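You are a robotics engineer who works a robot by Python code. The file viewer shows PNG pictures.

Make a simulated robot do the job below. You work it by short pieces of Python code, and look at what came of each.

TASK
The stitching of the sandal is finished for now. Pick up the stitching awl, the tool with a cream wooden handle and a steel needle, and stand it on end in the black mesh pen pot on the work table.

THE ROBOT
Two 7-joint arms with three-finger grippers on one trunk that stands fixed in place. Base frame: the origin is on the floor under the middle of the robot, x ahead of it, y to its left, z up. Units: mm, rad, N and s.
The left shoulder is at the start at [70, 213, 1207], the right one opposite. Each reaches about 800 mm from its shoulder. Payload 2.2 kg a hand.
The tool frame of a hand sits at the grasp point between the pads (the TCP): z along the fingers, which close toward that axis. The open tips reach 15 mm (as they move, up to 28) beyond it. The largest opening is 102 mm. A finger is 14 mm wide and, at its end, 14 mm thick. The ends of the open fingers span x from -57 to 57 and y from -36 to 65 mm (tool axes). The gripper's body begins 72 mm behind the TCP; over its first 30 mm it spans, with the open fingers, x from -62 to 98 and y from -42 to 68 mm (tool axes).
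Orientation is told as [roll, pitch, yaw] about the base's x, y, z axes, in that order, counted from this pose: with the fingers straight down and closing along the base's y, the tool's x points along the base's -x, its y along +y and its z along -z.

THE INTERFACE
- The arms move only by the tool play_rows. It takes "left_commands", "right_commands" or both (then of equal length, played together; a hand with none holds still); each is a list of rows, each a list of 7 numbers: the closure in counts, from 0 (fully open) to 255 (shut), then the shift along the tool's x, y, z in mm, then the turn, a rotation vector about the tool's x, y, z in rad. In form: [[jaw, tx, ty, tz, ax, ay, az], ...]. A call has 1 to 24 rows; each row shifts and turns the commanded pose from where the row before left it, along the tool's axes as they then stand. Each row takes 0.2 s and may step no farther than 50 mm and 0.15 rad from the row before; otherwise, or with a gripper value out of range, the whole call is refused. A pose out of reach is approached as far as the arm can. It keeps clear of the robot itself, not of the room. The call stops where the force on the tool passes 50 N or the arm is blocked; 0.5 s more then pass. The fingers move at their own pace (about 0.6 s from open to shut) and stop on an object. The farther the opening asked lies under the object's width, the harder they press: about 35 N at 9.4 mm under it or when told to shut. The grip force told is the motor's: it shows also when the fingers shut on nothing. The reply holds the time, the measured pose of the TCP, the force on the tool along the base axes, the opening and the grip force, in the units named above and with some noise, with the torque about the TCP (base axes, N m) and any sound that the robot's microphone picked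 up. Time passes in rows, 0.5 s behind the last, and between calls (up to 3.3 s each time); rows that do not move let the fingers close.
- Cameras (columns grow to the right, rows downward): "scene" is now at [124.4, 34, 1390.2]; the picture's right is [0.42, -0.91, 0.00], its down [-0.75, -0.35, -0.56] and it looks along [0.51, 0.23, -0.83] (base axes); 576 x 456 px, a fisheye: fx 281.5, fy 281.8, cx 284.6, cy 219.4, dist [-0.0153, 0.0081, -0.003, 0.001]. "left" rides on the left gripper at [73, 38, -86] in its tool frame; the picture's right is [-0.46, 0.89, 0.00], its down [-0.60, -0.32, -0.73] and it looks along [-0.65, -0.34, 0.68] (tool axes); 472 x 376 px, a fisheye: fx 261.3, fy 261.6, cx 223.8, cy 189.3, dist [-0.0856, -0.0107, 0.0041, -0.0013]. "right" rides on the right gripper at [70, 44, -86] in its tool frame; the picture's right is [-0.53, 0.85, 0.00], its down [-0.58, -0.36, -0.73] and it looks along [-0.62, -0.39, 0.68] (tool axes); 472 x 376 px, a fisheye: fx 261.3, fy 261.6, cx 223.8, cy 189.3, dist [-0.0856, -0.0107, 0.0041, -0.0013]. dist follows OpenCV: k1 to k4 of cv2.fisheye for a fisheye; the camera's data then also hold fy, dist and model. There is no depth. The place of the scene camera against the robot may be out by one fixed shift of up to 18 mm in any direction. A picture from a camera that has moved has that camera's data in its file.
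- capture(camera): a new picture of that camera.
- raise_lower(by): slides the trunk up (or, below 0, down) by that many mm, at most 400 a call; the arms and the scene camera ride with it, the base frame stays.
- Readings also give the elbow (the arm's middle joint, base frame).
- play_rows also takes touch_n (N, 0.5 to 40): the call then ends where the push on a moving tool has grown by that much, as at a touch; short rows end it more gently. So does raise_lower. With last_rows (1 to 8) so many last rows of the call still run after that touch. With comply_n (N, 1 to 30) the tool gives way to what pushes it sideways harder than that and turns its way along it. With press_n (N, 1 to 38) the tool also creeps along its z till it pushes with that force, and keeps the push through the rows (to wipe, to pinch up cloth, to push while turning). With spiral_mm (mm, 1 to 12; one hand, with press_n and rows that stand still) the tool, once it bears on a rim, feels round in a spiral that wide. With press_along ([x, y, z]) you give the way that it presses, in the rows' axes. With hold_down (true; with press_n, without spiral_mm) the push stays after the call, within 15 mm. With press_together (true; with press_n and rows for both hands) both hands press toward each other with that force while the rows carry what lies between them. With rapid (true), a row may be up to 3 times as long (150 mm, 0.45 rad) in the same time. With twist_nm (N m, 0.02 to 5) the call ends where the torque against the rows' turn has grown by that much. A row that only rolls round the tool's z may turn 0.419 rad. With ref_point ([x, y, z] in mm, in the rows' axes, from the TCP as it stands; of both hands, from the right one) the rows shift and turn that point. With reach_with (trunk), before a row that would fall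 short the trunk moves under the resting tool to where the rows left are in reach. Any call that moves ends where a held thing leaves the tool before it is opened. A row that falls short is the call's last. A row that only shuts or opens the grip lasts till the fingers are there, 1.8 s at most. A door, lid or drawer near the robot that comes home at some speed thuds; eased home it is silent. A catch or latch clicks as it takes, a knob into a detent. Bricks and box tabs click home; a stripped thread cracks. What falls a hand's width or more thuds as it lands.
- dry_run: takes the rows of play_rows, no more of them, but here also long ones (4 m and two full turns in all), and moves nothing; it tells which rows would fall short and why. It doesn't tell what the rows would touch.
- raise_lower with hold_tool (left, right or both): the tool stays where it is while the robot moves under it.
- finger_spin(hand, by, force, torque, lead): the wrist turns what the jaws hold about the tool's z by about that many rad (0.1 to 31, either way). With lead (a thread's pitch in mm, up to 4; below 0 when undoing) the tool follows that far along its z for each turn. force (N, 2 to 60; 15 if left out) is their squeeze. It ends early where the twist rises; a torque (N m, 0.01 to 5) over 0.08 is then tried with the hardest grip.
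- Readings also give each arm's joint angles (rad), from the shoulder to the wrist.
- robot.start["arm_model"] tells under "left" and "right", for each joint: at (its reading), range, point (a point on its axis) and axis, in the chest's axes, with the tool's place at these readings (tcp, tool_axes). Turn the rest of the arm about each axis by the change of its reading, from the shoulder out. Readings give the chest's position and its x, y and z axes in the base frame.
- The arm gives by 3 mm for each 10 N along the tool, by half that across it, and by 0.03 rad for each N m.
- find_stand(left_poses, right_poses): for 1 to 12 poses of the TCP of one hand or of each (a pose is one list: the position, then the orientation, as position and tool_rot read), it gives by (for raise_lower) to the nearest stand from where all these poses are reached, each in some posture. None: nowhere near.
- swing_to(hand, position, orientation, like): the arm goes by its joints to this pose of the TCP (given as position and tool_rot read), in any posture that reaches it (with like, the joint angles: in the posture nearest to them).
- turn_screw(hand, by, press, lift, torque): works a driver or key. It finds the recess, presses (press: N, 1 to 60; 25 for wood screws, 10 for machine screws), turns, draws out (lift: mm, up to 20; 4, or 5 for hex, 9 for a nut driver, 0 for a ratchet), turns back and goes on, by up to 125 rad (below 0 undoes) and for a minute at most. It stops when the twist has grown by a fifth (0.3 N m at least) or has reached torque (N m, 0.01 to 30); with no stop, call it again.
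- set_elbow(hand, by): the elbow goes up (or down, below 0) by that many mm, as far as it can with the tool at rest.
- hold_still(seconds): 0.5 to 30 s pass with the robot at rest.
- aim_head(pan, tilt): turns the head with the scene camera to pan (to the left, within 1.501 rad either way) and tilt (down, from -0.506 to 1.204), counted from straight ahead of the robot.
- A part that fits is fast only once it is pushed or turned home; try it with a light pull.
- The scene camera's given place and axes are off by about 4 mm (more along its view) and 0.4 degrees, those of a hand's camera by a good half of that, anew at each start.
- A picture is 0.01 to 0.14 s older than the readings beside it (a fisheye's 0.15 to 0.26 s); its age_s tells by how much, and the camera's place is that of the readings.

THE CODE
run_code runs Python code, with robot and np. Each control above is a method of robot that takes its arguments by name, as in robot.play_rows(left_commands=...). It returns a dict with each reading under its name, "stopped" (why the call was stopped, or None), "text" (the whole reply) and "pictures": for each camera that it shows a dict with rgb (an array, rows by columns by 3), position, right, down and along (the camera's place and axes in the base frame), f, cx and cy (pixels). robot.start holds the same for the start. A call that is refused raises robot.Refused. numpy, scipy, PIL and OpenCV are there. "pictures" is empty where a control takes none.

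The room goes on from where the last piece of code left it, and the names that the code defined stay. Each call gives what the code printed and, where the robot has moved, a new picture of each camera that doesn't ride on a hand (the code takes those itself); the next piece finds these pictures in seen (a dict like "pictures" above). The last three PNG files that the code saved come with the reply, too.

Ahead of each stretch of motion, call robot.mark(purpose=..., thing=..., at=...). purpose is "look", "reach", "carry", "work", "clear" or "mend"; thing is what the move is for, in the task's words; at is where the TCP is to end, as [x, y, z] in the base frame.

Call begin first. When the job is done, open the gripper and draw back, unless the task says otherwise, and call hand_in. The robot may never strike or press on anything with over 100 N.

Request:
begin()

```text
The code runs in /workdir/runs/start0.
time: 0.0
left_position: [257.8, 393.5, 1151.2]
left_tool_rot: [0.001, -0.001, -0.002]
left_ft_force: [0.5, -0.4, -0.9]
left_ft_torque: [-0.02, 0.01, -0.04]
left_opening: 100.2
left_gripper_force: 0.1
left_joint angles: [0.709, 2.143, -0.386, 2.244, 2.15, -1.597, 0.374]
left_elbow: [-7.3, 475.7, 1343.5]
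right_position: [406.7, 63.6, 1169.4]
right_tool_rot: [-0.001, 0.0, 0.001]
right_ft_force: [0.8, 0.2, -0.3]
right_ft_torque: [-0.01, -0.04, -0.02]
right_opening: 99.8
right_gripper_force: 0.1
right_joint angles: [1.997, 0.07, -1.506, 1.461, -1.154, 1.703, -1.707]
right_elbow: [344.8, -204.9, 1333.0]
trunk travel left (down, up): [-744.0, 196.0]
chest position: [0.4, 0.2, 1207.4]
chest axes: [[1.0, 0.0004, 0.0], [-0.0004, 1.0, 0.0], [0.0, 0.0, 1.0]]
head pan, tilt: [0.429, 0.977]
at 0 s; pictures: scene
```

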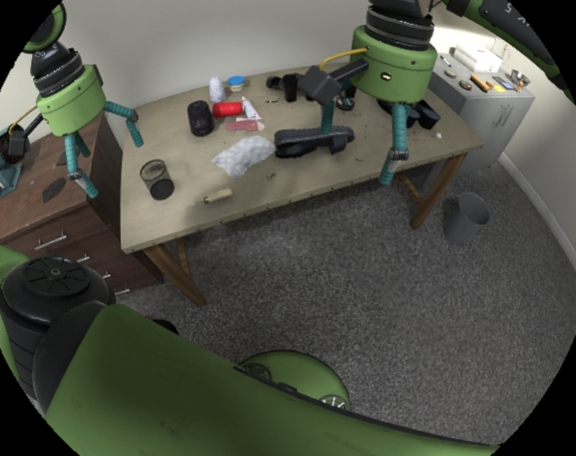

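```python
from PIL import Image
import cv2
def save(p,name,s=2,crop=None):
    im=Image.fromarray(p['rgb'])
    if crop: im=im.crop(crop)
    im=im.resize((int(im.width*s),int(im.height*s)),Image.LANCZOS); im.save(name)
print(robot.start.keys())
P0={}
for c in ['scene','left','right']:
    r=robot.capture(camera=c); P0[c]=r['pictures'][c]
    print(c,{k:v for k,v in P0[c].items() if k!='rgb'})
save(P0['scene'],'s.png',5,(110,60,360,260))
save(P0['left'],'l.png');save(P0['right'],'r.png')
print(robot.start['arm_model'])
```

```text
dict_keys(['stopped', 'text', 'time', 'left_position', 'left_tool_rot', 'left_ft_force', 'left_ft_torque', 'left_opening', 'left_gripper_force', 'left_joint angles', 'left_elbow', 'right_position', 'right_tool_rot', 'right_ft_force', 'right_ft_torque', 'right_opening', 'right_gripper_force', 'right_joint angles', 'right_elbow', 'trunk travel left (down, up)', 'chest position', 'chest axes', 'head pan, tilt', 'pictures', 'arm_model'])
scene {'position': array([ 124.4,   34. , 1390.2]), 'right': array([ 0.4166, -0.9091,  0.    ]), 'down': array([-0.7538, -0.3454, -0.5591]), 'along': array([ 0.5082,  0.2329, -0.8291]), 'f': 281.5, 'cx': 284.6, 'cy': 219.4, 'fy': 281.8, 'dist': array([-0.0153,  0.0081, -0.003 ,  0.001 ]), 'model': 'fisheye', 'age_s': 0.219}
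left {'position': array([ 184.1,  432.3, 1236.2]), 'right': array([4.656e-01, 8.849e-01, 7.000e-04]), 'down': array([ 0.6035, -0.3182,  0.7312]), 'along': array([ 0.6472, -0.34  , -0.6822]), 'f': 261.3, 'cx': 223.8, 'cy': 189.3, 'fy': 261.6, 'dist': array([-0.0856, -0.0107,  0.0041, -0.0013]), 'model': 'fisheye', 'age_s': 0.21}
right {'position': array([ 338.3,  105.6, 1254.2]), 'right': array([5.345e-01, 8.452e-01, 1.000e-04]), 'down': array([ 0.5773, -0.3651,  0.7304]), 'along': array([ 0.6173, -0.3903, -0.6831]), 'f': 261.3, 'cx': 223.8, 'cy': 189.3, 'fy': 261.6, 'dist': array([-0.0856, -0.0107,  0.0041, -0.0013]), 'model': 'fisheye', 'age_s': 0.226}
{'left': {'at': [0.70773, 2.14396, -0.38572, 2.24414, 2.14955, -1.59698, 0.37333], 'range': [[-1.15192, 2.96706], [-0.40143, 2.56563], [-2.56563, 2.56563], [0.03491, 2.51327], [-2.86234, 2.86234], [-2.00713, 2.00713], [-3.00197, 3.00197]], 'point': [[70.0, 146.2, 0.0], [70.0, 213.3, 0.0], [38.1, 289.3, 37.3], [-10.2, 472.5, 134.7], [81.1, 462.6, 152.8], [257.3, 393.6, 157.7], [257.3, 393.7, 102.7]], 'axis': [[0.0, -1.0, 0.0], [0.7598, 0.0, 0.6502], [0.3526, -0.8402, -0.4121], [0.2203, 0.5025, -0.836], [-0.9309, 0.3644, -0.0262], [-0.3645, -0.9312, -0.0015], [-0.0006, -0.0014, 1.0]], 'slides': [False, False, False, False, False, False, False], 'tcp': [257.4, 393.9, -55.8], 'tool_axes': [[-1.0, -0.0001, -0.0006], [-0.0001, 1.0, 0.0014], [0.0006, 0.0014, -1.0]]}, 'right': {'at': [1.99753, 0.07051, -1.50552, 1.46171, -1.15436, 1.70396, -1.7078], 'range': [[-1.15192, 2.96706], [-0.40143, 2.56563], [-2.56563, 2.56563], [0.03491, 2.51327], [-2.86234, 2.86234], [-2.00713, 2.00713], [-3.00197, 3.00197]], 'point': [[70.0, -146.2, 0.0], [70.0, -213.3, 0.0], [152.2, -219.7, 37.4], [344.9, -205.9, 127.1], [382.8, -123.6, 150.4], [408.5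, 62.3, 175.6], [408.5, 62.3, 120.6]], 'axis': [[0.0, -1.0, 0.0], [0.4139, 0.0, -0.9103], [0.9081, -0.0705, 0.4129], [-0.4172, -0.0652, 0.9065], [0.1357, 0.9818, 0.133], [-0.9906, 0.1369, 0.0002], [-0.0001, 0.0003, -1.0]], 'slides': [False, False, False, False, False, False, False], 'tcp': [408.5, 62.3, -37.9], 'tool_axes': [[-1.0, 0.0003, 0.0001], [0.0003, 1.0, 0.0003], [-0.0001, 0.0003, -1.0]]}}
at 0 s; pictures: s.png, l.png, r.png
```

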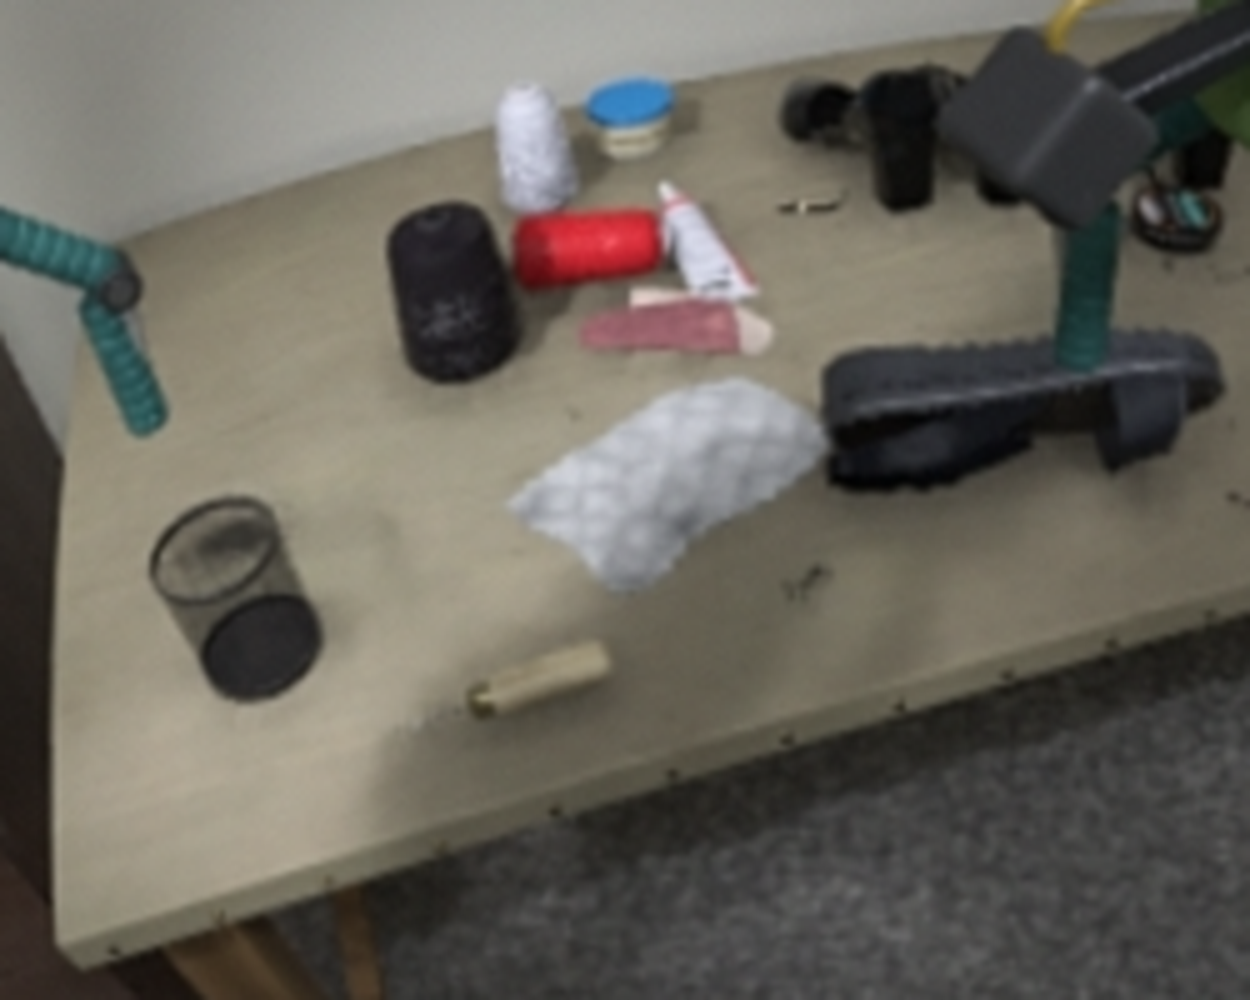

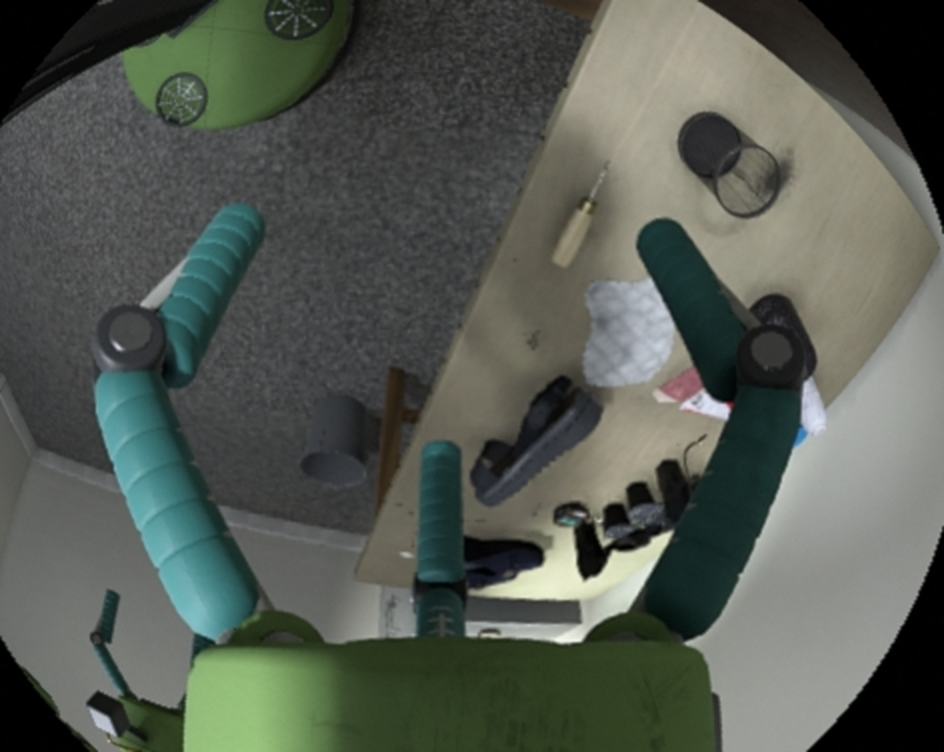

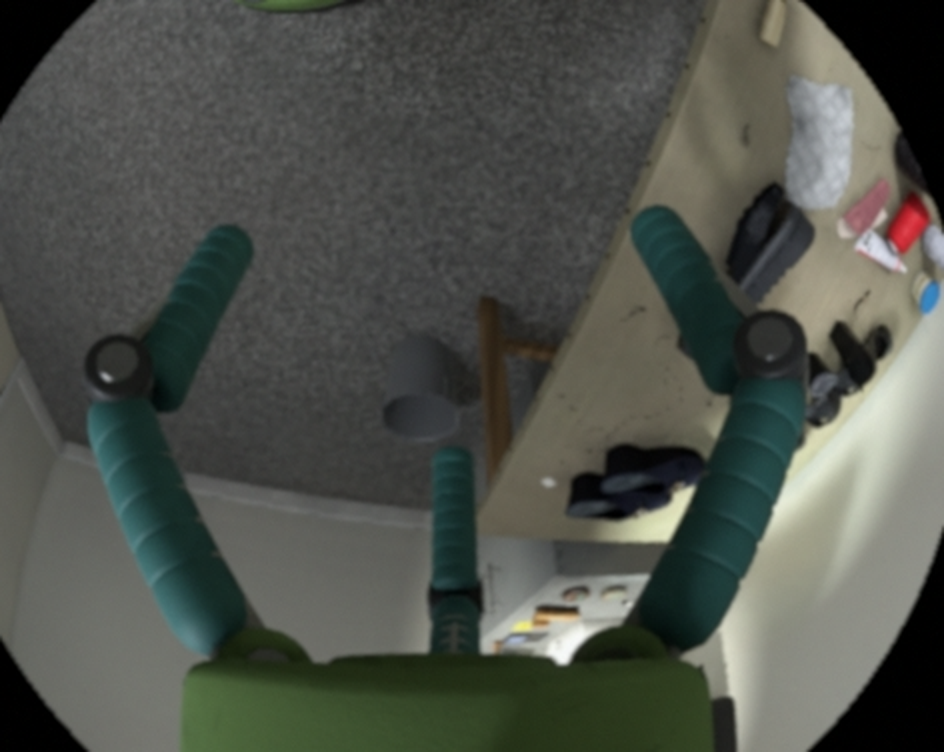

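```python
from scipy.spatial.transform import Rotation as Rot
def ray(p,u,v):
    x=(u-p['cx'])/p['f']; y=(v-p['cy'])/p['fy']; td=np.hypot(x,y); k=p['dist']; t=td
    for _ in range(30):
        f=t*(1+k[0]*t**2+k[1]*t**4+k[2]*t**6+k[3]*t**8)-td
        t-=f/(1+3*k[0]*t**2+5*k[1]*t**4+7*k[2]*t**6+9*k[3]*t**8)
    s=np.sin(t)/max(td,1e-9)
    d=x*s*p['right']+y*s*p['down']+np.cos(t)*p['along']
    return d/np.linalg.norm(d)
def proj(p,X):
    X=np.atleast_2d(X)-p['position']
    x=X@p['right'];y=X@p['down'];z=X@p['along']; r=np.hypot(x,y); t=np.arctan2(r,z);k=p['dist']
    td=t*(1+k[0]*t**2+k[1]*t**4+k[2]*t**6+k[3]*t**8)
    return np.c_[p['cx']+p['f']*td*x/r,p['cy']+p['fy']*td*y/r]
def tri(obs):
    A=np.zeros((3,3));b=np.zeros(3)
    for p,u,v in obs:
        d=ray(p,u,v);M=np.eye(3)-np.outer(d,d);A+=M;b+=M@p['position']
    X=np.linalg.solve(A,b)
    return X,[round(float(np.linalg.norm(np.cross(X-p['position'],ray(p,u,v)))),1) for p,u,v in obs]
def onz(p,u,v,z):
    d=ray(p,u,v);return p['position']+d*(z-p['position'][2])/d[2]
def avg(c,n=6):
    ps=[robot.capture(camera=c)['pictures'][c] for _ in range(n)]
    q=dict(ps[-1]); q['rgb']=np.mean([p['rgb'] for p in ps],0).round().astype(np.uint8)
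    for k in ['position','right','down','along']: q[k]=np.mean([p[k] for p in ps],0)
    return q
from PIL import ImageDraw
def zoom(p,name,crop,s=8,pts=None,step=10):
    im=Image.fromarray(p['rgb']).crop(crop); im=im.resize((im.width*s,im.height*s),Image.BICUBIC)
    d=ImageDraw.Draw(im)
    for u in range(-(-crop[0]//step)*step,crop[2],step):
        x=(u-crop[0]+.5)*s; d.line([x,0,x,8],fill='yellow'); d.text((x+2,8),str(u),fill='yellow')
    for v in range(-(-crop[1]//step)*step,crop[3],step):
        y=(v-crop[1]+.5)*s; d.line([0,y,8,y],fill='yellow'); d.text((10,y-4),str(v),fill='yellow')
    if pts is not None:
        for u,v in pts:
            x=(u-crop[0]+.5)*s;y=(v-crop[1]+.5)*s; d.ellipse([x-1.5,y-1.5,x+1.5,y+1.5],fill='red')
    im.save(name)
S0=avg('scene');L0=avg('left');R0=avg('right')
zoom(S0,'s.png',(125,145,245,225),10)
zoom(L0,'l.png',(265,45,405,145),8)
zoom(R0,'r.png',(350,0,440,80),8)
```

```text
at 0 s; pictures: s.png, l.png, r.png
```

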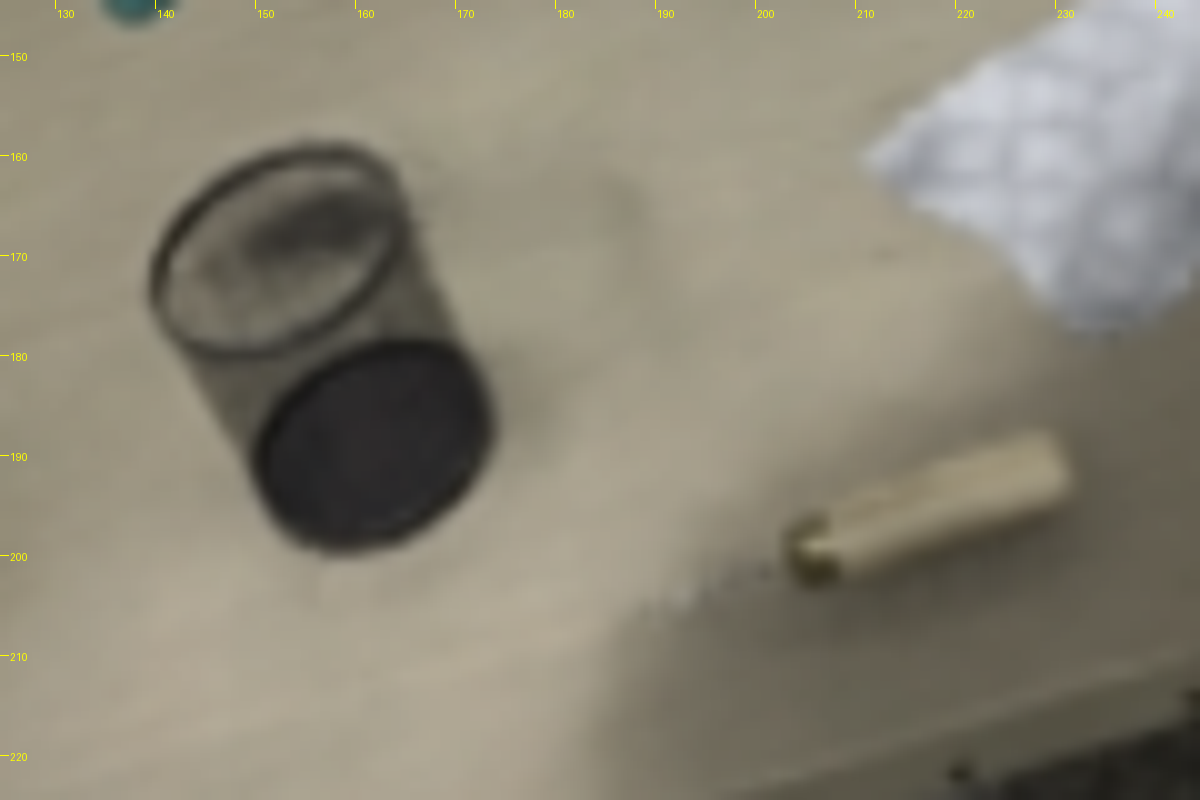

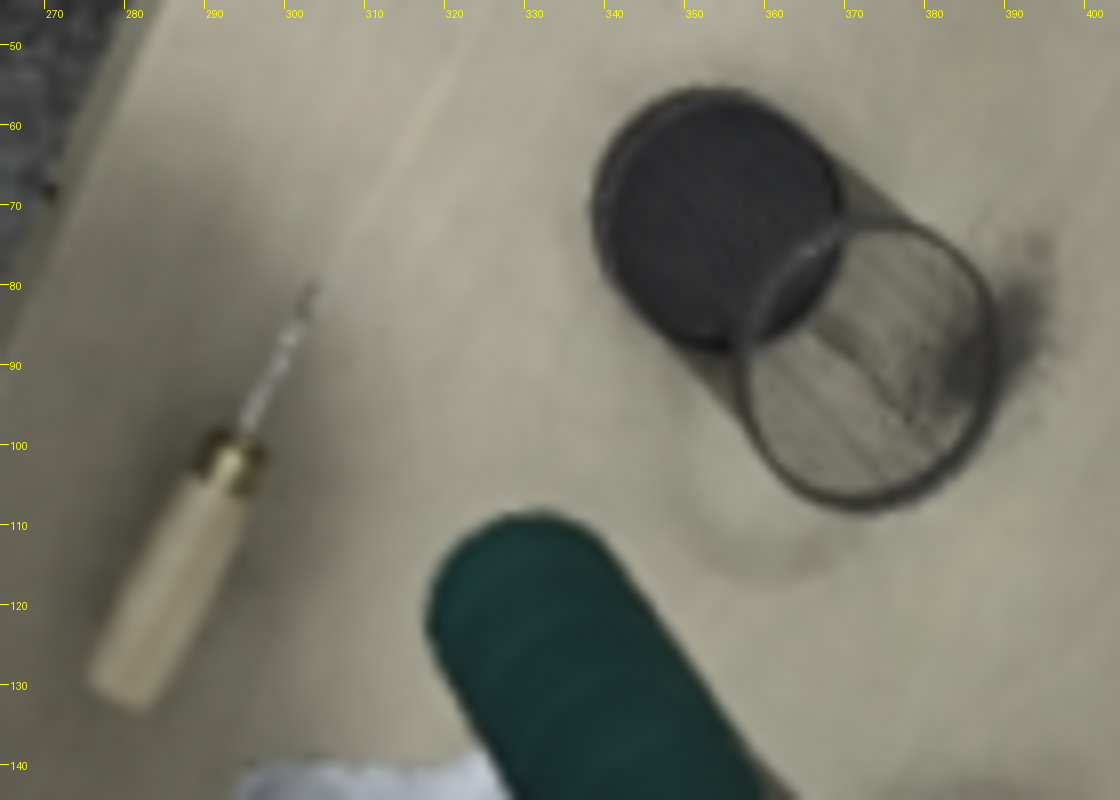

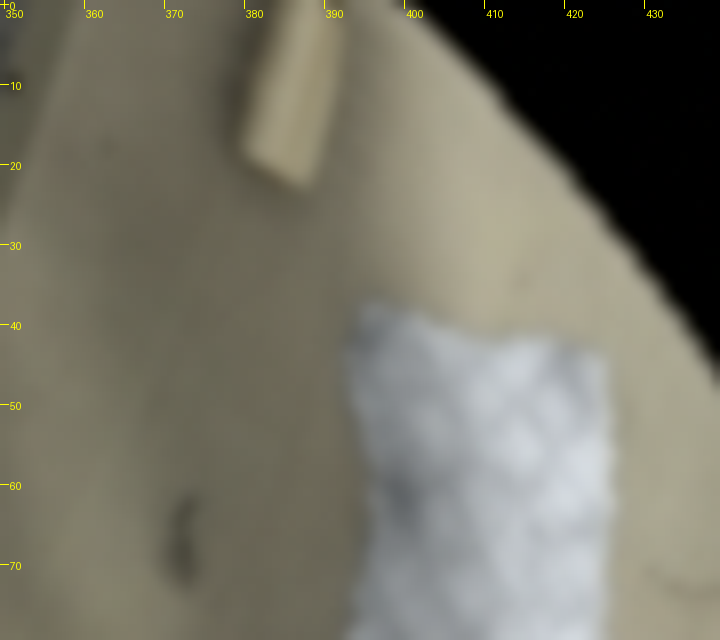

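```python
np.set_printoptions(precision=3,suppress=True)
print('butt',tri([(S0,230,191),(L0,279.3,131.3),(R0,384,20.5)]))
print('butt SL',tri([(S0,230,191),(L0,279.3,131.3)]))
print('butt LR',tri([(L0,279.3,131.3),(R0,384,20.5)]))
print('ferrule',tri([(S0,205.8,199.3),(L0,293.2,102)]))
print('tip',tri([(S0,189.5,205.5),(L0,303.5,80.5)]))
print('pot bottom',tri([(S0,161.7,189),(L0,354.3,71.9)]))
print('pot top',tri([(S0,152.3,169.6),(L0,373,89.8)]))
zoom(S0,'s.png',(110,60,370,260),5,step=20)
zoom(L0,'l.png',(220,0,472,260),4,step=20)
zoom(R0,'r.png',(290,0,472,200),5,step=20)
```

```text
butt (array([521.29 , 392.227, 770.407]), [6.1, 2.6, 3.9])
butt SL (array([525.636, 393.5  , 767.415]), [4.1, 4.1])
butt LR (array([519.34 , 392.993, 767.481]), [1.1, 1.1])
ferrule (array([472.841, 447.898, 760.501]), [5.2, 5.2])
tip (array([437.277, 487.238, 752.153]), [5.5, 5.5])
pot bottom (array([445.958, 603.734, 766.296]), [4.4, 4.4])
pot top (array([446.409, 604.063, 852.822]), [4.9, 4.9])
at 0 s; pictures: s.png, l.png, r.png
```

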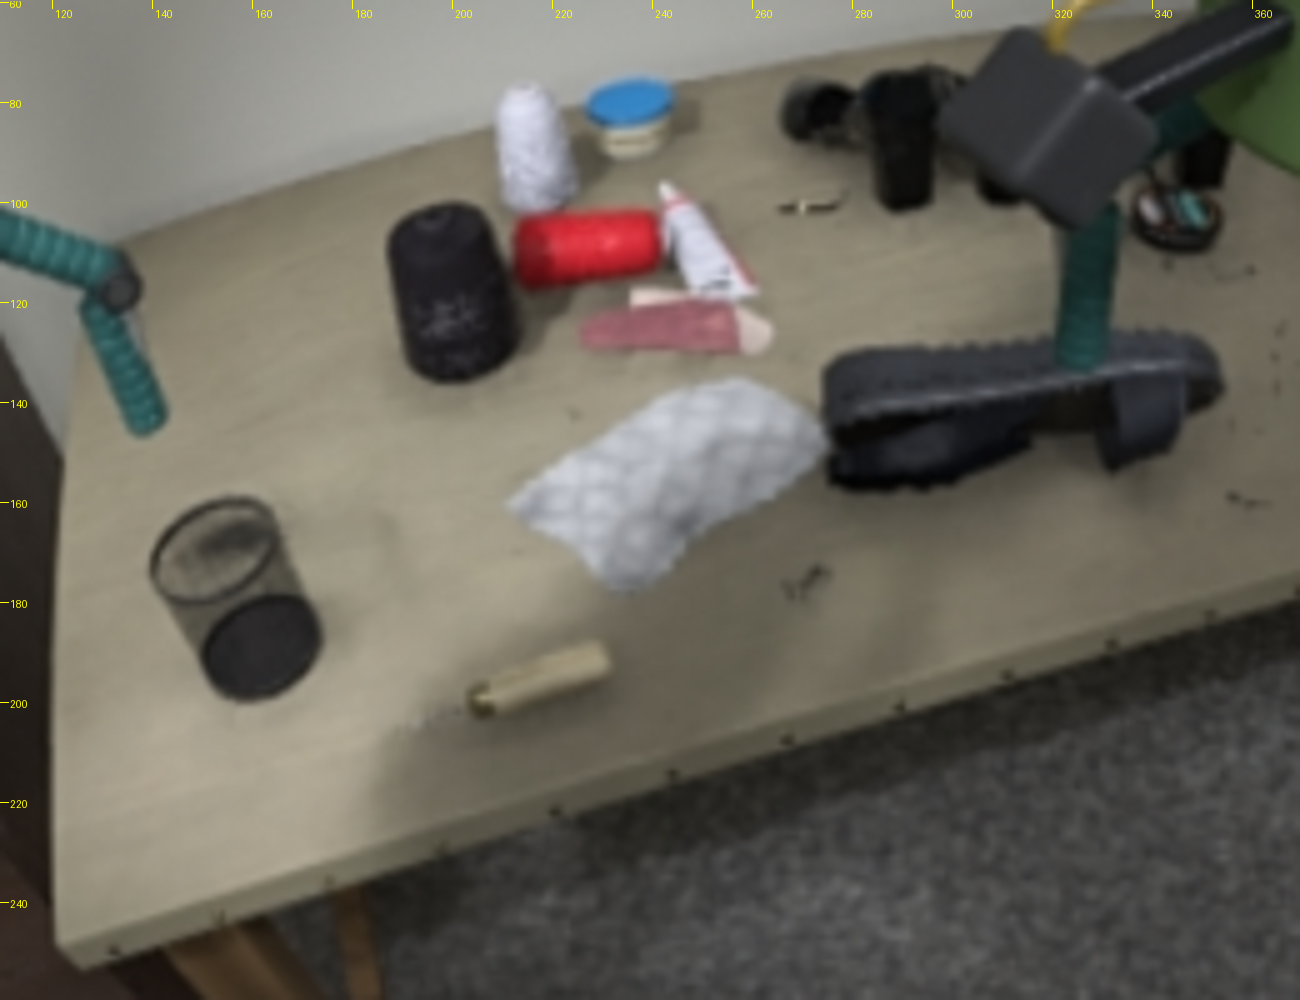

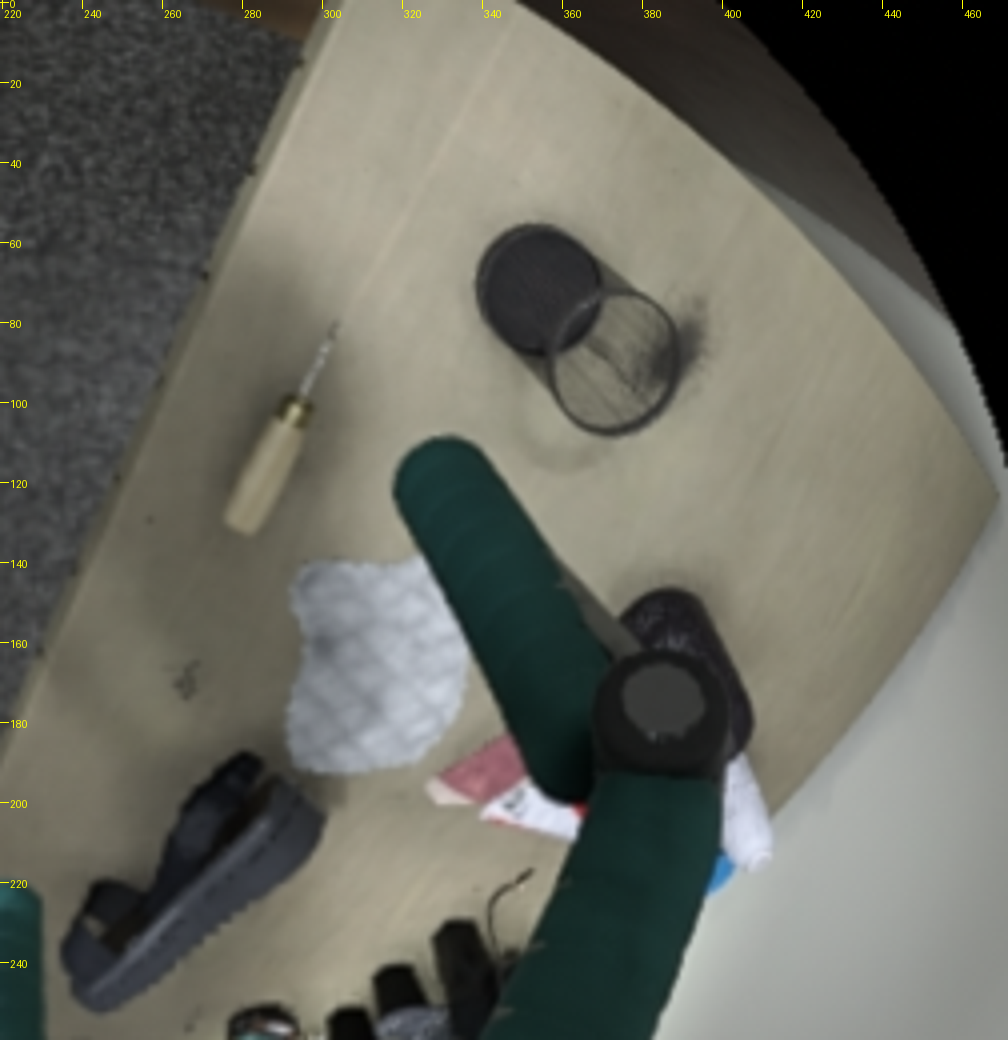

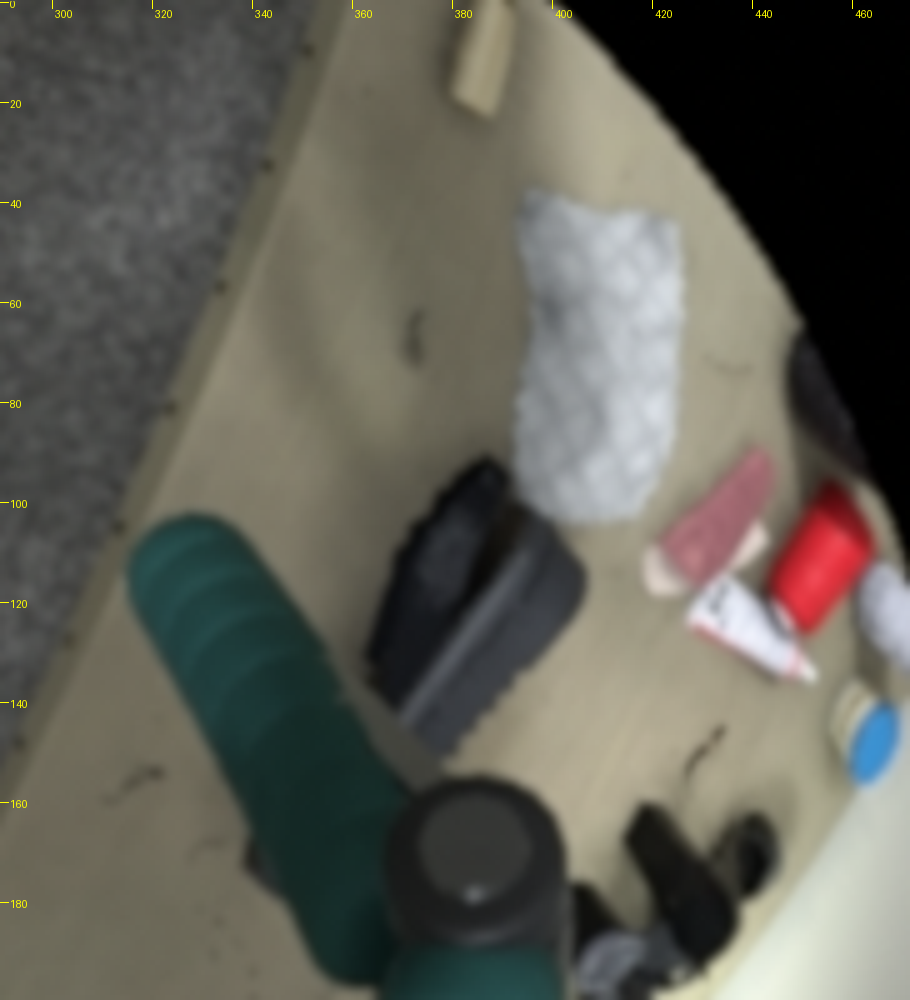

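```python
for nm,o in dict(
 scrap=[(S0,271.3,175.2),(L0,265.8,169.7),(R0,372.3,68)],
 thread=[(S0,265.5,101.2),(L0,352.5,217),(R0,434,145)],
 tube=[(S0,261,118),(L0,339.5,203.7),(R0,427,124.3)],
 nailA=[(S0,243.8,214.4),(L0,258.7,94.7)],
 nailB=[(S0,220.5,221.7),(L0,270.8,68.2)],
 nailC=[(S0,289.5,200.8),(L0,238.2,142.7),(R0,343,32.5)],
 nailD=[(S0,311,194.5),(L0,229.3,162.2),(R0,333.6,56.7)]).items():
    print(nm,tri(o), tri(o[1:]) if len(o)>2 else '')
for nm,uv in dict(FL=(121,248),BL=(127,110),FR=(483,143)).items(): print(nm,onz(S0,*uv,755))
zoom(S0,'s.png',(0,90,220,320),5,step=20)
```

```text
scrap (array([637.171, 317.991, 751.017]), [9.1, 5.6, 3.5]) (array([634.336, 318.683, 747.134]), [1.0, 1.0])
thread (array([999.459, 526.248, 749.383]), [16.3, 8.0, 8.5]) (array([991.433, 525.41 , 744.956]), [0.0, 0.0])
tube (array([885.934, 485.959, 751.857]), [12.7, 6.5, 6.3]) (array([880.202, 485.817, 748.284]), [0.3, 0.3])
nailA (array([513.635, 371.869, 639.461]), [29.1, 29.1]) 
nailB (array([456.997, 430.072, 638.334]), [30.0, 30.0]) 
nailC (array([559.629, 267.198, 721.235]), [49.4, 21.4, 29.9]) (array([536.42, 285.93, 725.75]), [1.2, 1.2])
nailD (array([611.557, 217.958, 716.082]), [49.0, 20.0, 30.7]) (array([585.572, 237.31 , 723.325]), [0.4, 0.4])
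FL [227.112 599.6   755.   ]
BL [ 771.576 1155.65   755.   ]
FR [1254.155 -419.727  755.   ]
at 0 s; pictures: s.png
```

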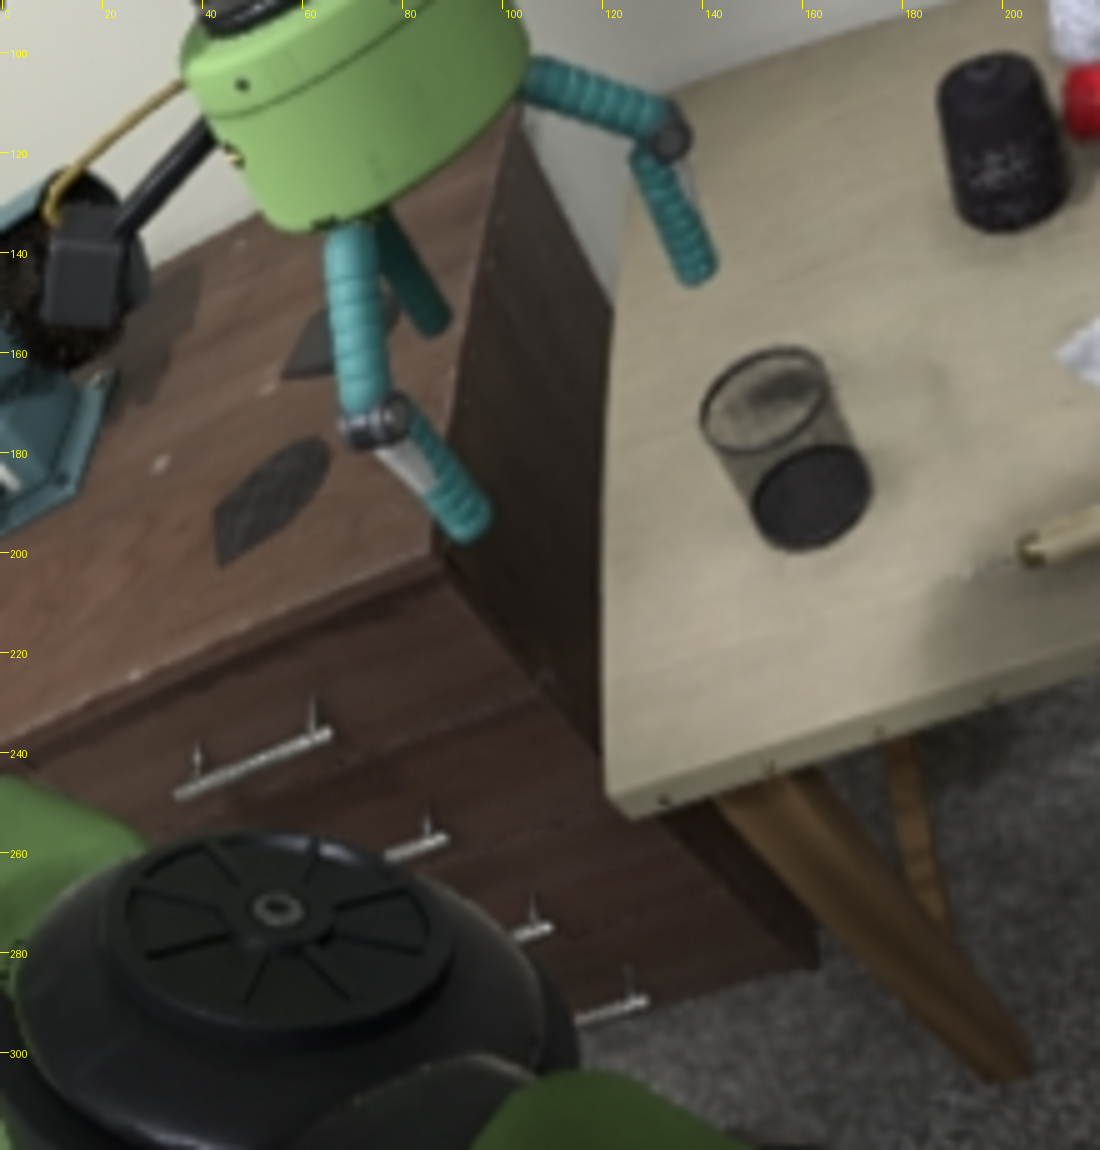

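```python
c=onz(S0,153,283,0);print('chest foot',c, onz(S0,163,282,0))
d=ray(S0,86,199);t=np.linalg.norm(c[:2]-S0['position'][:2])/np.linalg.norm(d[:2]);print('chest top',S0['position']+t*d)
for nm,uv in dict(butt=(279.3,131.3),fer=(293.2,102),tip=(303.5,80.5)).items(): print(nm,onz(L0,*uv,760))
print('pot',onz(L0,354.3,71.9,754),onz(L0,373,89.8,845))
RB=np.diag([-1.,1,-1])
def rpy2R(r): return Rot.from_euler('xyz',r).as_matrix()@RB
def R2rpy(R): return Rot.from_matrix(R@RB.T).as_euler('xyz')
def Rz(a): return Rot.from_rotvec([0,0,a]).as_matrix()
AM=robot.start['arm_model']['left']
def fk(q,chest=np.array([0.4,0.2,1207.4])):
    R=np.eye(3);t=np.zeros(3);pts=[]
    for i in range(7):
        p=np.array(AM['point'][i]);a=np.array(AM['axis'][i])
        pts.append(R@p+t+chest)
        Ri=Rot.from_rotvec(a*(q[i]-AM['at'][i])).as_matrix()
        t=R@(p-Ri@p)+t;R=R@Ri
    return R@np.array(AM['tcp'])+t+chest,R@np.array(AM['tool_axes']).T,np.array(pts)
from scipy.optimize import least_squares
lo,hi=np.array(AM['range']).T
def ik(p,R,q0):
    def f(q):
        a,B,_=fk(q);return np.r_[a-p,300*Rot.from_matrix(B@R.T).as_rotvec(),3*(q-q0)]
    s=least_squares(f,np.clip(q0,lo+.03,hi-.03),bounds=(lo+.02,hi-.02));return s.x,np.linalg.norm(s.fun[:6])
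def step(p0,R0,p1,R1,j): return [j,*(R0.T@(p1-p0)),*Rot.from_matrix(R0.T@R1).as_rotvec()]
b_t=np.array([np.cos(np.radians(210)),np.sin(np.radians(210)),0])  # toward the butt, tool axes
def Rplace(az,phi):
    h=np.array([np.cos(az),np.sin(az),0]);Z=np.array([0,0,1.])
    z=np.cos(phi)*h-np.sin(phi)*Z;b=np.sin(phi)*h+np.cos(phi)*Z
    return np.c_[b,z,np.cross(b,z)]@np.c_[b_t,Z,np.cross(b_t,Z)].T
p0=np.array(robot.start['left_position']);Rs=rpy2R(robot.start['left_tool_rot'])
Rg=rpy2R([0,0,np.radians(-18.6)])
for az in [0,20,40]:
  Rp=Rplace(np.radians(az),np.radians(14))
  W=[(p0,Rs),(np.array([512,403,860.]),Rg),(np.array([512,403,779.]),Rg),(np.array([505,415,880.]),Rg),(np.array([465,615,980.]),Rp),(np.array([465,615,868.]),Rp)]
  rows=[[float(x) for x in step(*W[i],*W[i+1],0)] for i in range(len(W)-1)]
  print(az,robot.dry_run(left_commands=rows)['text'])
  q=np.array(AM['at'])
  for i in range(len(W)-1):
    for s in np.linspace(0,1,9)[1:]:
        R=W[i][1]@Rot.from_rotvec(s*Rot.from_matrix(W[i][1].T@W[i+1][1]).as_rotvec()).as_matrix()
        q,e=ik(W[i][0]*(1-s)+W[i+1][0]*s,R,q)
    print('  ',q,round(e,1),fk(q)[2][3].round(),fk(q)[2][5].round())
```

```text
chest foot [274.838 918.935   0.   ] [310.578 866.484   0.   ]
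chest top [305.938 913.082 735.089]
butt [525.925 392.75  760.   ]
fer [467.135 447.606 760.   ]
tip [427.062 485.986 760.   ]
pot [447.674 607.254 754.   ] [445.748 605.897 845.   ]
0 every row is in reach
   [-1.132  2.546  0.11   1.379  2.557 -0.639 -0.351] 14.4 [ 310.  380. 1288.] [ 499.  401. 1083.]
   [-1.132  2.546  0.024  1.54   2.518 -0.4   -0.298] 74.2 [ 309.  382. 1288.] [ 458.  397. 1051.]
   [-1.123  2.545  0.089  1.327  2.619 -0.701 -0.425] 0.0 [ 309.  381. 1290.] [ 505.  415. 1093.]
   [ 2.355  1.984 -2.546  1.456  2.842 -0.332 -1.104] 6.7 [  12.  496. 1115.] [ 254.  613. 1038.]
   [ 2.947  2.462 -2.546  1.177  1.997 -0.692 -0.937] 14.5 [ 50. 416. 983.] [247. 607. 927.]
20 every row is in reach
   [-1.132  2.546  0.11   1.379  2.557 -0.639 -0.351] 14.4 [ 310.  380. 1288.] [ 499.  401. 1083.]
   [-1.132  2.546  0.024  1.54   2.518 -0.4   -0.298] 74.2 [ 309.  382. 1288.] [ 458.  397. 1051.]
   [-1.123  2.545  0.089  1.327  2.619 -0.701 -0.425] 0.0 [ 309.  381. 1290.] [ 505.  415. 1093.]
   [ 0.007  1.759 -0.871  1.709  2.234  0.685  0.179] 0.0 [  89.  514. 1242.] [ 270.  544. 1032.]
   [ 0.025  1.386 -0.866  1.394  1.974  0.656  0.204] 0.0 [  91.  506. 1131.] [270. 544. 920.]
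40 every row is in reach
   [-1.132  2.546  0.11   1.379  2.557 -0.639 -0.351] 14.4 [ 310.  380. 1288.] [ 499.  401. 1083.]
   [-1.132  2.546  0.024  1.54   2.518 -0.4   -0.298] 74.2 [ 309.  382. 1288.] [ 458.  397. 1051.]
   [-1.123  2.545  0.089  1.327  2.619 -0.701 -0.425] 0.0 [ 309.  381. 1290.] [ 505.  415. 1093.]
   [-0.555  1.795 -0.28   1.836  2.842  1.021 -0.176] 0.2 [ 125.  509. 1243.] [ 306.  482. 1032.]
   [-1.132  1.91  -0.     1.704  2.772  1.054  0.136] 45.1 [ 174.  498. 1224.] [290. 490. 970.]
at 0 s; pictures: scene
```

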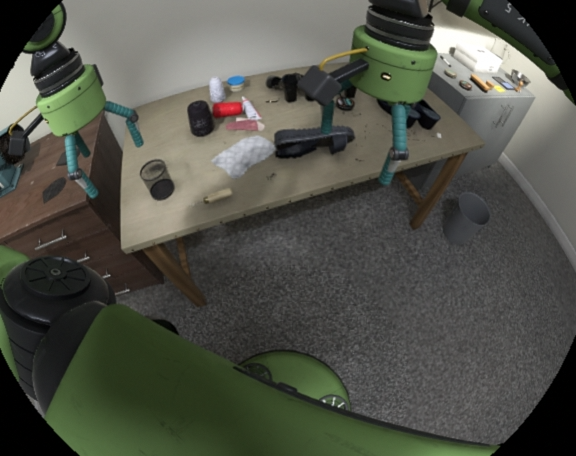

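```python
def pose(r): return np.array(r['left_position'],float),rpy2R(r['left_tool_rot'])
def slerp(R0,R1,s): return R0@Rot.from_rotvec(s*Rot.from_matrix(R0.T@R1).as_rotvec()).as_matrix()
def rows_from(W,J): return [[int(round(J[i+1]))]+[float(x) for x in step(*W[i],*W[i+1],0)[1:]] for i in range(len(W)-1)]
def ease(n): return (1-np.cos(np.pi*np.linspace(0,1,n+1)))/2
def line(p0,R0,p1,R1,n,j0,j1):
    s=ease(n);return rows_from([(p0+(p1-p0)*t,slerp(R0,R1,t)) for t in s],j0+(j1-j0)*s)
Rg=rpy2R([0,0,np.radians(-13.3)]);ppre=np.array([505,405,850.])
rows=line(p0,Rs,ppre,Rg,14,0,120)
dr=robot.dry_run(left_commands=rows)['text'];print(dr)
if 'every row' in dr:
    robot.mark(purpose='reach',thing='stitching awl',at=[517,401,778])
    r=robot.play_rows(left_commands=rows);print(r['text'])
    L1=avg('left');save(L1,'l.png',2)
```

```text
left hand would fall short: row 13, 14 (row 13: joint 1, 2 at its end (1 is at the shoulder); short by 5.0 mm and 0.0 rad; another posture of the arm reaches the last pose; with reach_with the robot looks for a place from which the rows are in reach)
at 0 s; pictures: scene
```

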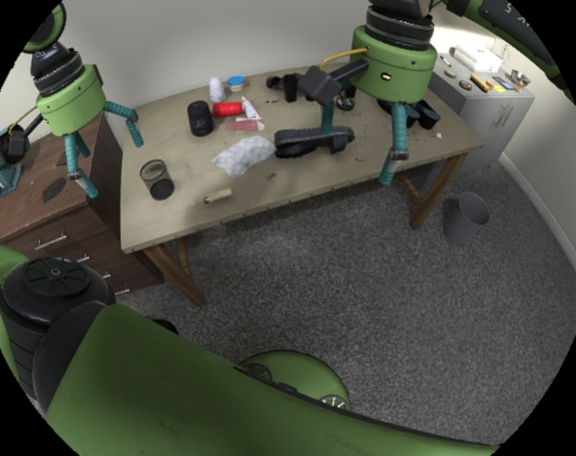

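```python
q0=np.array(AM['at'])
pg=np.array([517,401,778.])
def ikc(p,R,q0,w=3,wl=6):
    def f(q):
        a,B,_=fk(q);m=np.minimum(q-lo,hi-q)
        return np.r_[a-p,300*Rot.from_matrix(B@R.T).as_rotvec(),w*(q-q0),wl*np.maximum(0,.5-m)]
    s=least_squares(f,np.clip(q0,lo+.03,hi-.03),bounds=(lo+.02,hi-.02));return s.x,np.linalg.norm(s.fun[:6])
cands=[]
for seed in [[1.5,1.0,-1.8,1.5,1.6,-1.2,0],[1.2,0.9,-1.3,1.5,1.2,-1.2,0],[1.9,0.9,-2.2,1.5,2,-1.0,0],[0.9,0.6,-0.8,1.5,0.8,-1.5,0]]:
    q,e=ikc(ppre,Rg,np.array(seed,float));cands.append(q)
    print(q,round(e,1),fk(q)[2][3].round())
    for s in [.25,.5,.75]:
        a,B,pts=fk(q0+(q-q0)*s);print('    ',a.round(),(p0+(ppre-p0)*s).round(),R2rpy(B))
    for az in [-10,5,20,35]:
        Rp=Rplace(np.radians(az),np.radians(14));qq=q.copy()
        W=[(ppre,Rg),(pg,Rg),(np.array([510,410,860.]),Rg),(np.array([465,610,965.]),Rp),(np.array([465,610,868.]),Rp)]
        tot=0;em=0;mm=9
        for i in range(len(W)-1):
            for s in np.linspace(0,1,11)[1:]:
                qn,e=ikc(W[i][0]*(1-s)+W[i+1][0]*s,slerp(W[i][1],W[i+1][1],s),qq);tot+=np.abs(qn-qq).sum();qq=qn;em=max(em,e);mm=min(mm,np.minimum(qq-lo,hi-qq).min())
        print('   az',az,qq,'err',round(em,1),'margin',round(mm,2),'travel',round(tot,1),fk(qq)[2][3].round())
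print(robot.find_stand(left_poses=[[*pg,*R2rpy(Rg)],[465,610,868,*R2rpy(Rplace(.1,.25))]])['text'])
```

```text
[ 1.42   1.007 -1.84   1.302  1.598 -1.167  0.069] 0.0 [ 252.  454. 1172.]
     [ 327.  421. 1084.] [ 320.  396. 1076.] [-0.243 -0.075  0.075]
     [393. 420. 992.] [ 381.  399. 1001.] [-0.333 -0.061  0.07 ]
     [449. 403. 903.] [443. 402. 925.] [-0.249 -0.028 -0.039]
   az -10 [ 2.947  2.408 -2.546  1.108  2.068 -0.873 -1.021] err 28.7 margin 0.02 travel 11.2 [ 53. 427. 994.]
   az 5 [ 2.947  2.509 -2.546  1.243  1.905 -0.589 -0.852] err 19.9 margin 0.02 travel 12.5 [ 49. 405. 973.]
   az 20 [-0.413  1.009  0.062  1.419 -1.323 -0.251  2.982] err 49.1 margin 0.02 travel 18.5 [  33.  470. 1050.]
   az 35 [ 0.252  1.358 -1.073  1.528 -0.664 -0.885  2.95 ] err 0.2 margin 0.02 travel 12.5 [ 106.  503. 1125.]
[ 1.099  1.009 -1.328  1.303  1.374 -1.351  0.053] 0.0 [ 238.  454. 1130.]
     [ 331.  432. 1097.] [ 320.  396. 1076.] [-0.15  -0.093  0.036]
     [ 398.  446. 1015.] [ 381.  399. 1001.] [-0.205 -0.099  0.029]
     [455. 432. 924.] [443. 402. 925.] [-0.152 -0.059 -0.06 ]
   az -10 [ 2.947  2.408 -2.546  1.108  2.068 -0.873 -1.021] err 28.7 margin 0.02 travel 12.7 [ 53. 427. 994.]
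   az 5 [ 2.947  2.509 -2.546  1.243  1.905 -0.589 -0.852] err 19.9 margin 0.02 travel 13.9 [ 49. 405. 973.]
   az 20 [-0.413  1.009  0.062  1.419 -1.323 -0.251  2.982] err 49.1 margin 0.02 travel 19.4 [  33.  470. 1050.]
   az 35 [ 0.051  1.324 -0.814  1.528 -0.683 -0.847  2.888] err 0.1 margin 0.05 travel 12.3 [  95.  501. 1115.]
[ 1.61   0.958 -2.159  1.302  1.759 -1.043  0.054] 0.0 [ 264.  447. 1199.]
     [ 327.  410. 1074.] [ 320.  396. 1076.] [-0.314 -0.061  0.086]
     [393. 393. 976.] [ 381.  399. 1001.] [-0.43  -0.032  0.074]
     [446. 375. 888.] [443. 402. 925.] [-0.321 -0.003 -0.043]
   az -10 [ 2.947  2.408 -2.546  1.108  2.068 -0.873 -1.021] err 28.7 margin 0.02 travel 10.8 [ 53. 427. 994.]
   az 5 [ 2.947  2.509 -2.546  1.243  1.905 -0.589 -0.852] err 19.9 margin 0.02 travel 12.2 [ 49. 405. 973.]
   az 20 [-0.413  1.009  0.062  1.419 -1.323 -0.251  2.982] err 49.1 margin 0.02 travel 18.4 [  33.  470. 1050.]
   az 35 [ 0.252  1.358 -1.073  1.528 -0.664 -0.885  2.95 ] err 0.2 margin 0.02 travel 12.8 [ 106.  503. 1125.]
[ 0.77   0.896 -0.75   1.303  1.086 -1.575 -0.027] 0.0 [ 227.  437. 1076.]
     [ 341.  438. 1111.] [ 320.  396. 1076.] [-0.056 -0.119 -0.036]
     [ 413.  460. 1039.] [ 381.  399. 1001.] [-0.076 -0.15  -0.059]
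     [469. 450. 946.] [443. 402. 925.] [-0.056 -0.103 -0.116]
   az -10 [ 2.947  2.408 -2.546  1.108  2.068 -0.873 -1.021] err 28.7 margin 0.02 travel 14.8 [ 53. 427. 994.]
   az 5 [ 2.947  2.509 -2.546  1.243  1.905 -0.589 -0.852] err 19.9 margin 0.02 travel 16.1 [ 49. 405. 973.]
   az 20 [-0.413  1.009  0.062  1.419 -1.323 -0.251  2.982] err 49.1 margin 0.02 travel 21.4 [  33.  470. 1050.]
   az 35 [-0.288  1.122 -0.234  1.528 -0.729 -0.685  2.616] err 0.1 margin 0.11 travel 13.8 [  58.  482. 1068.]
by: -200.0
at 0 s; pictures: scene
```

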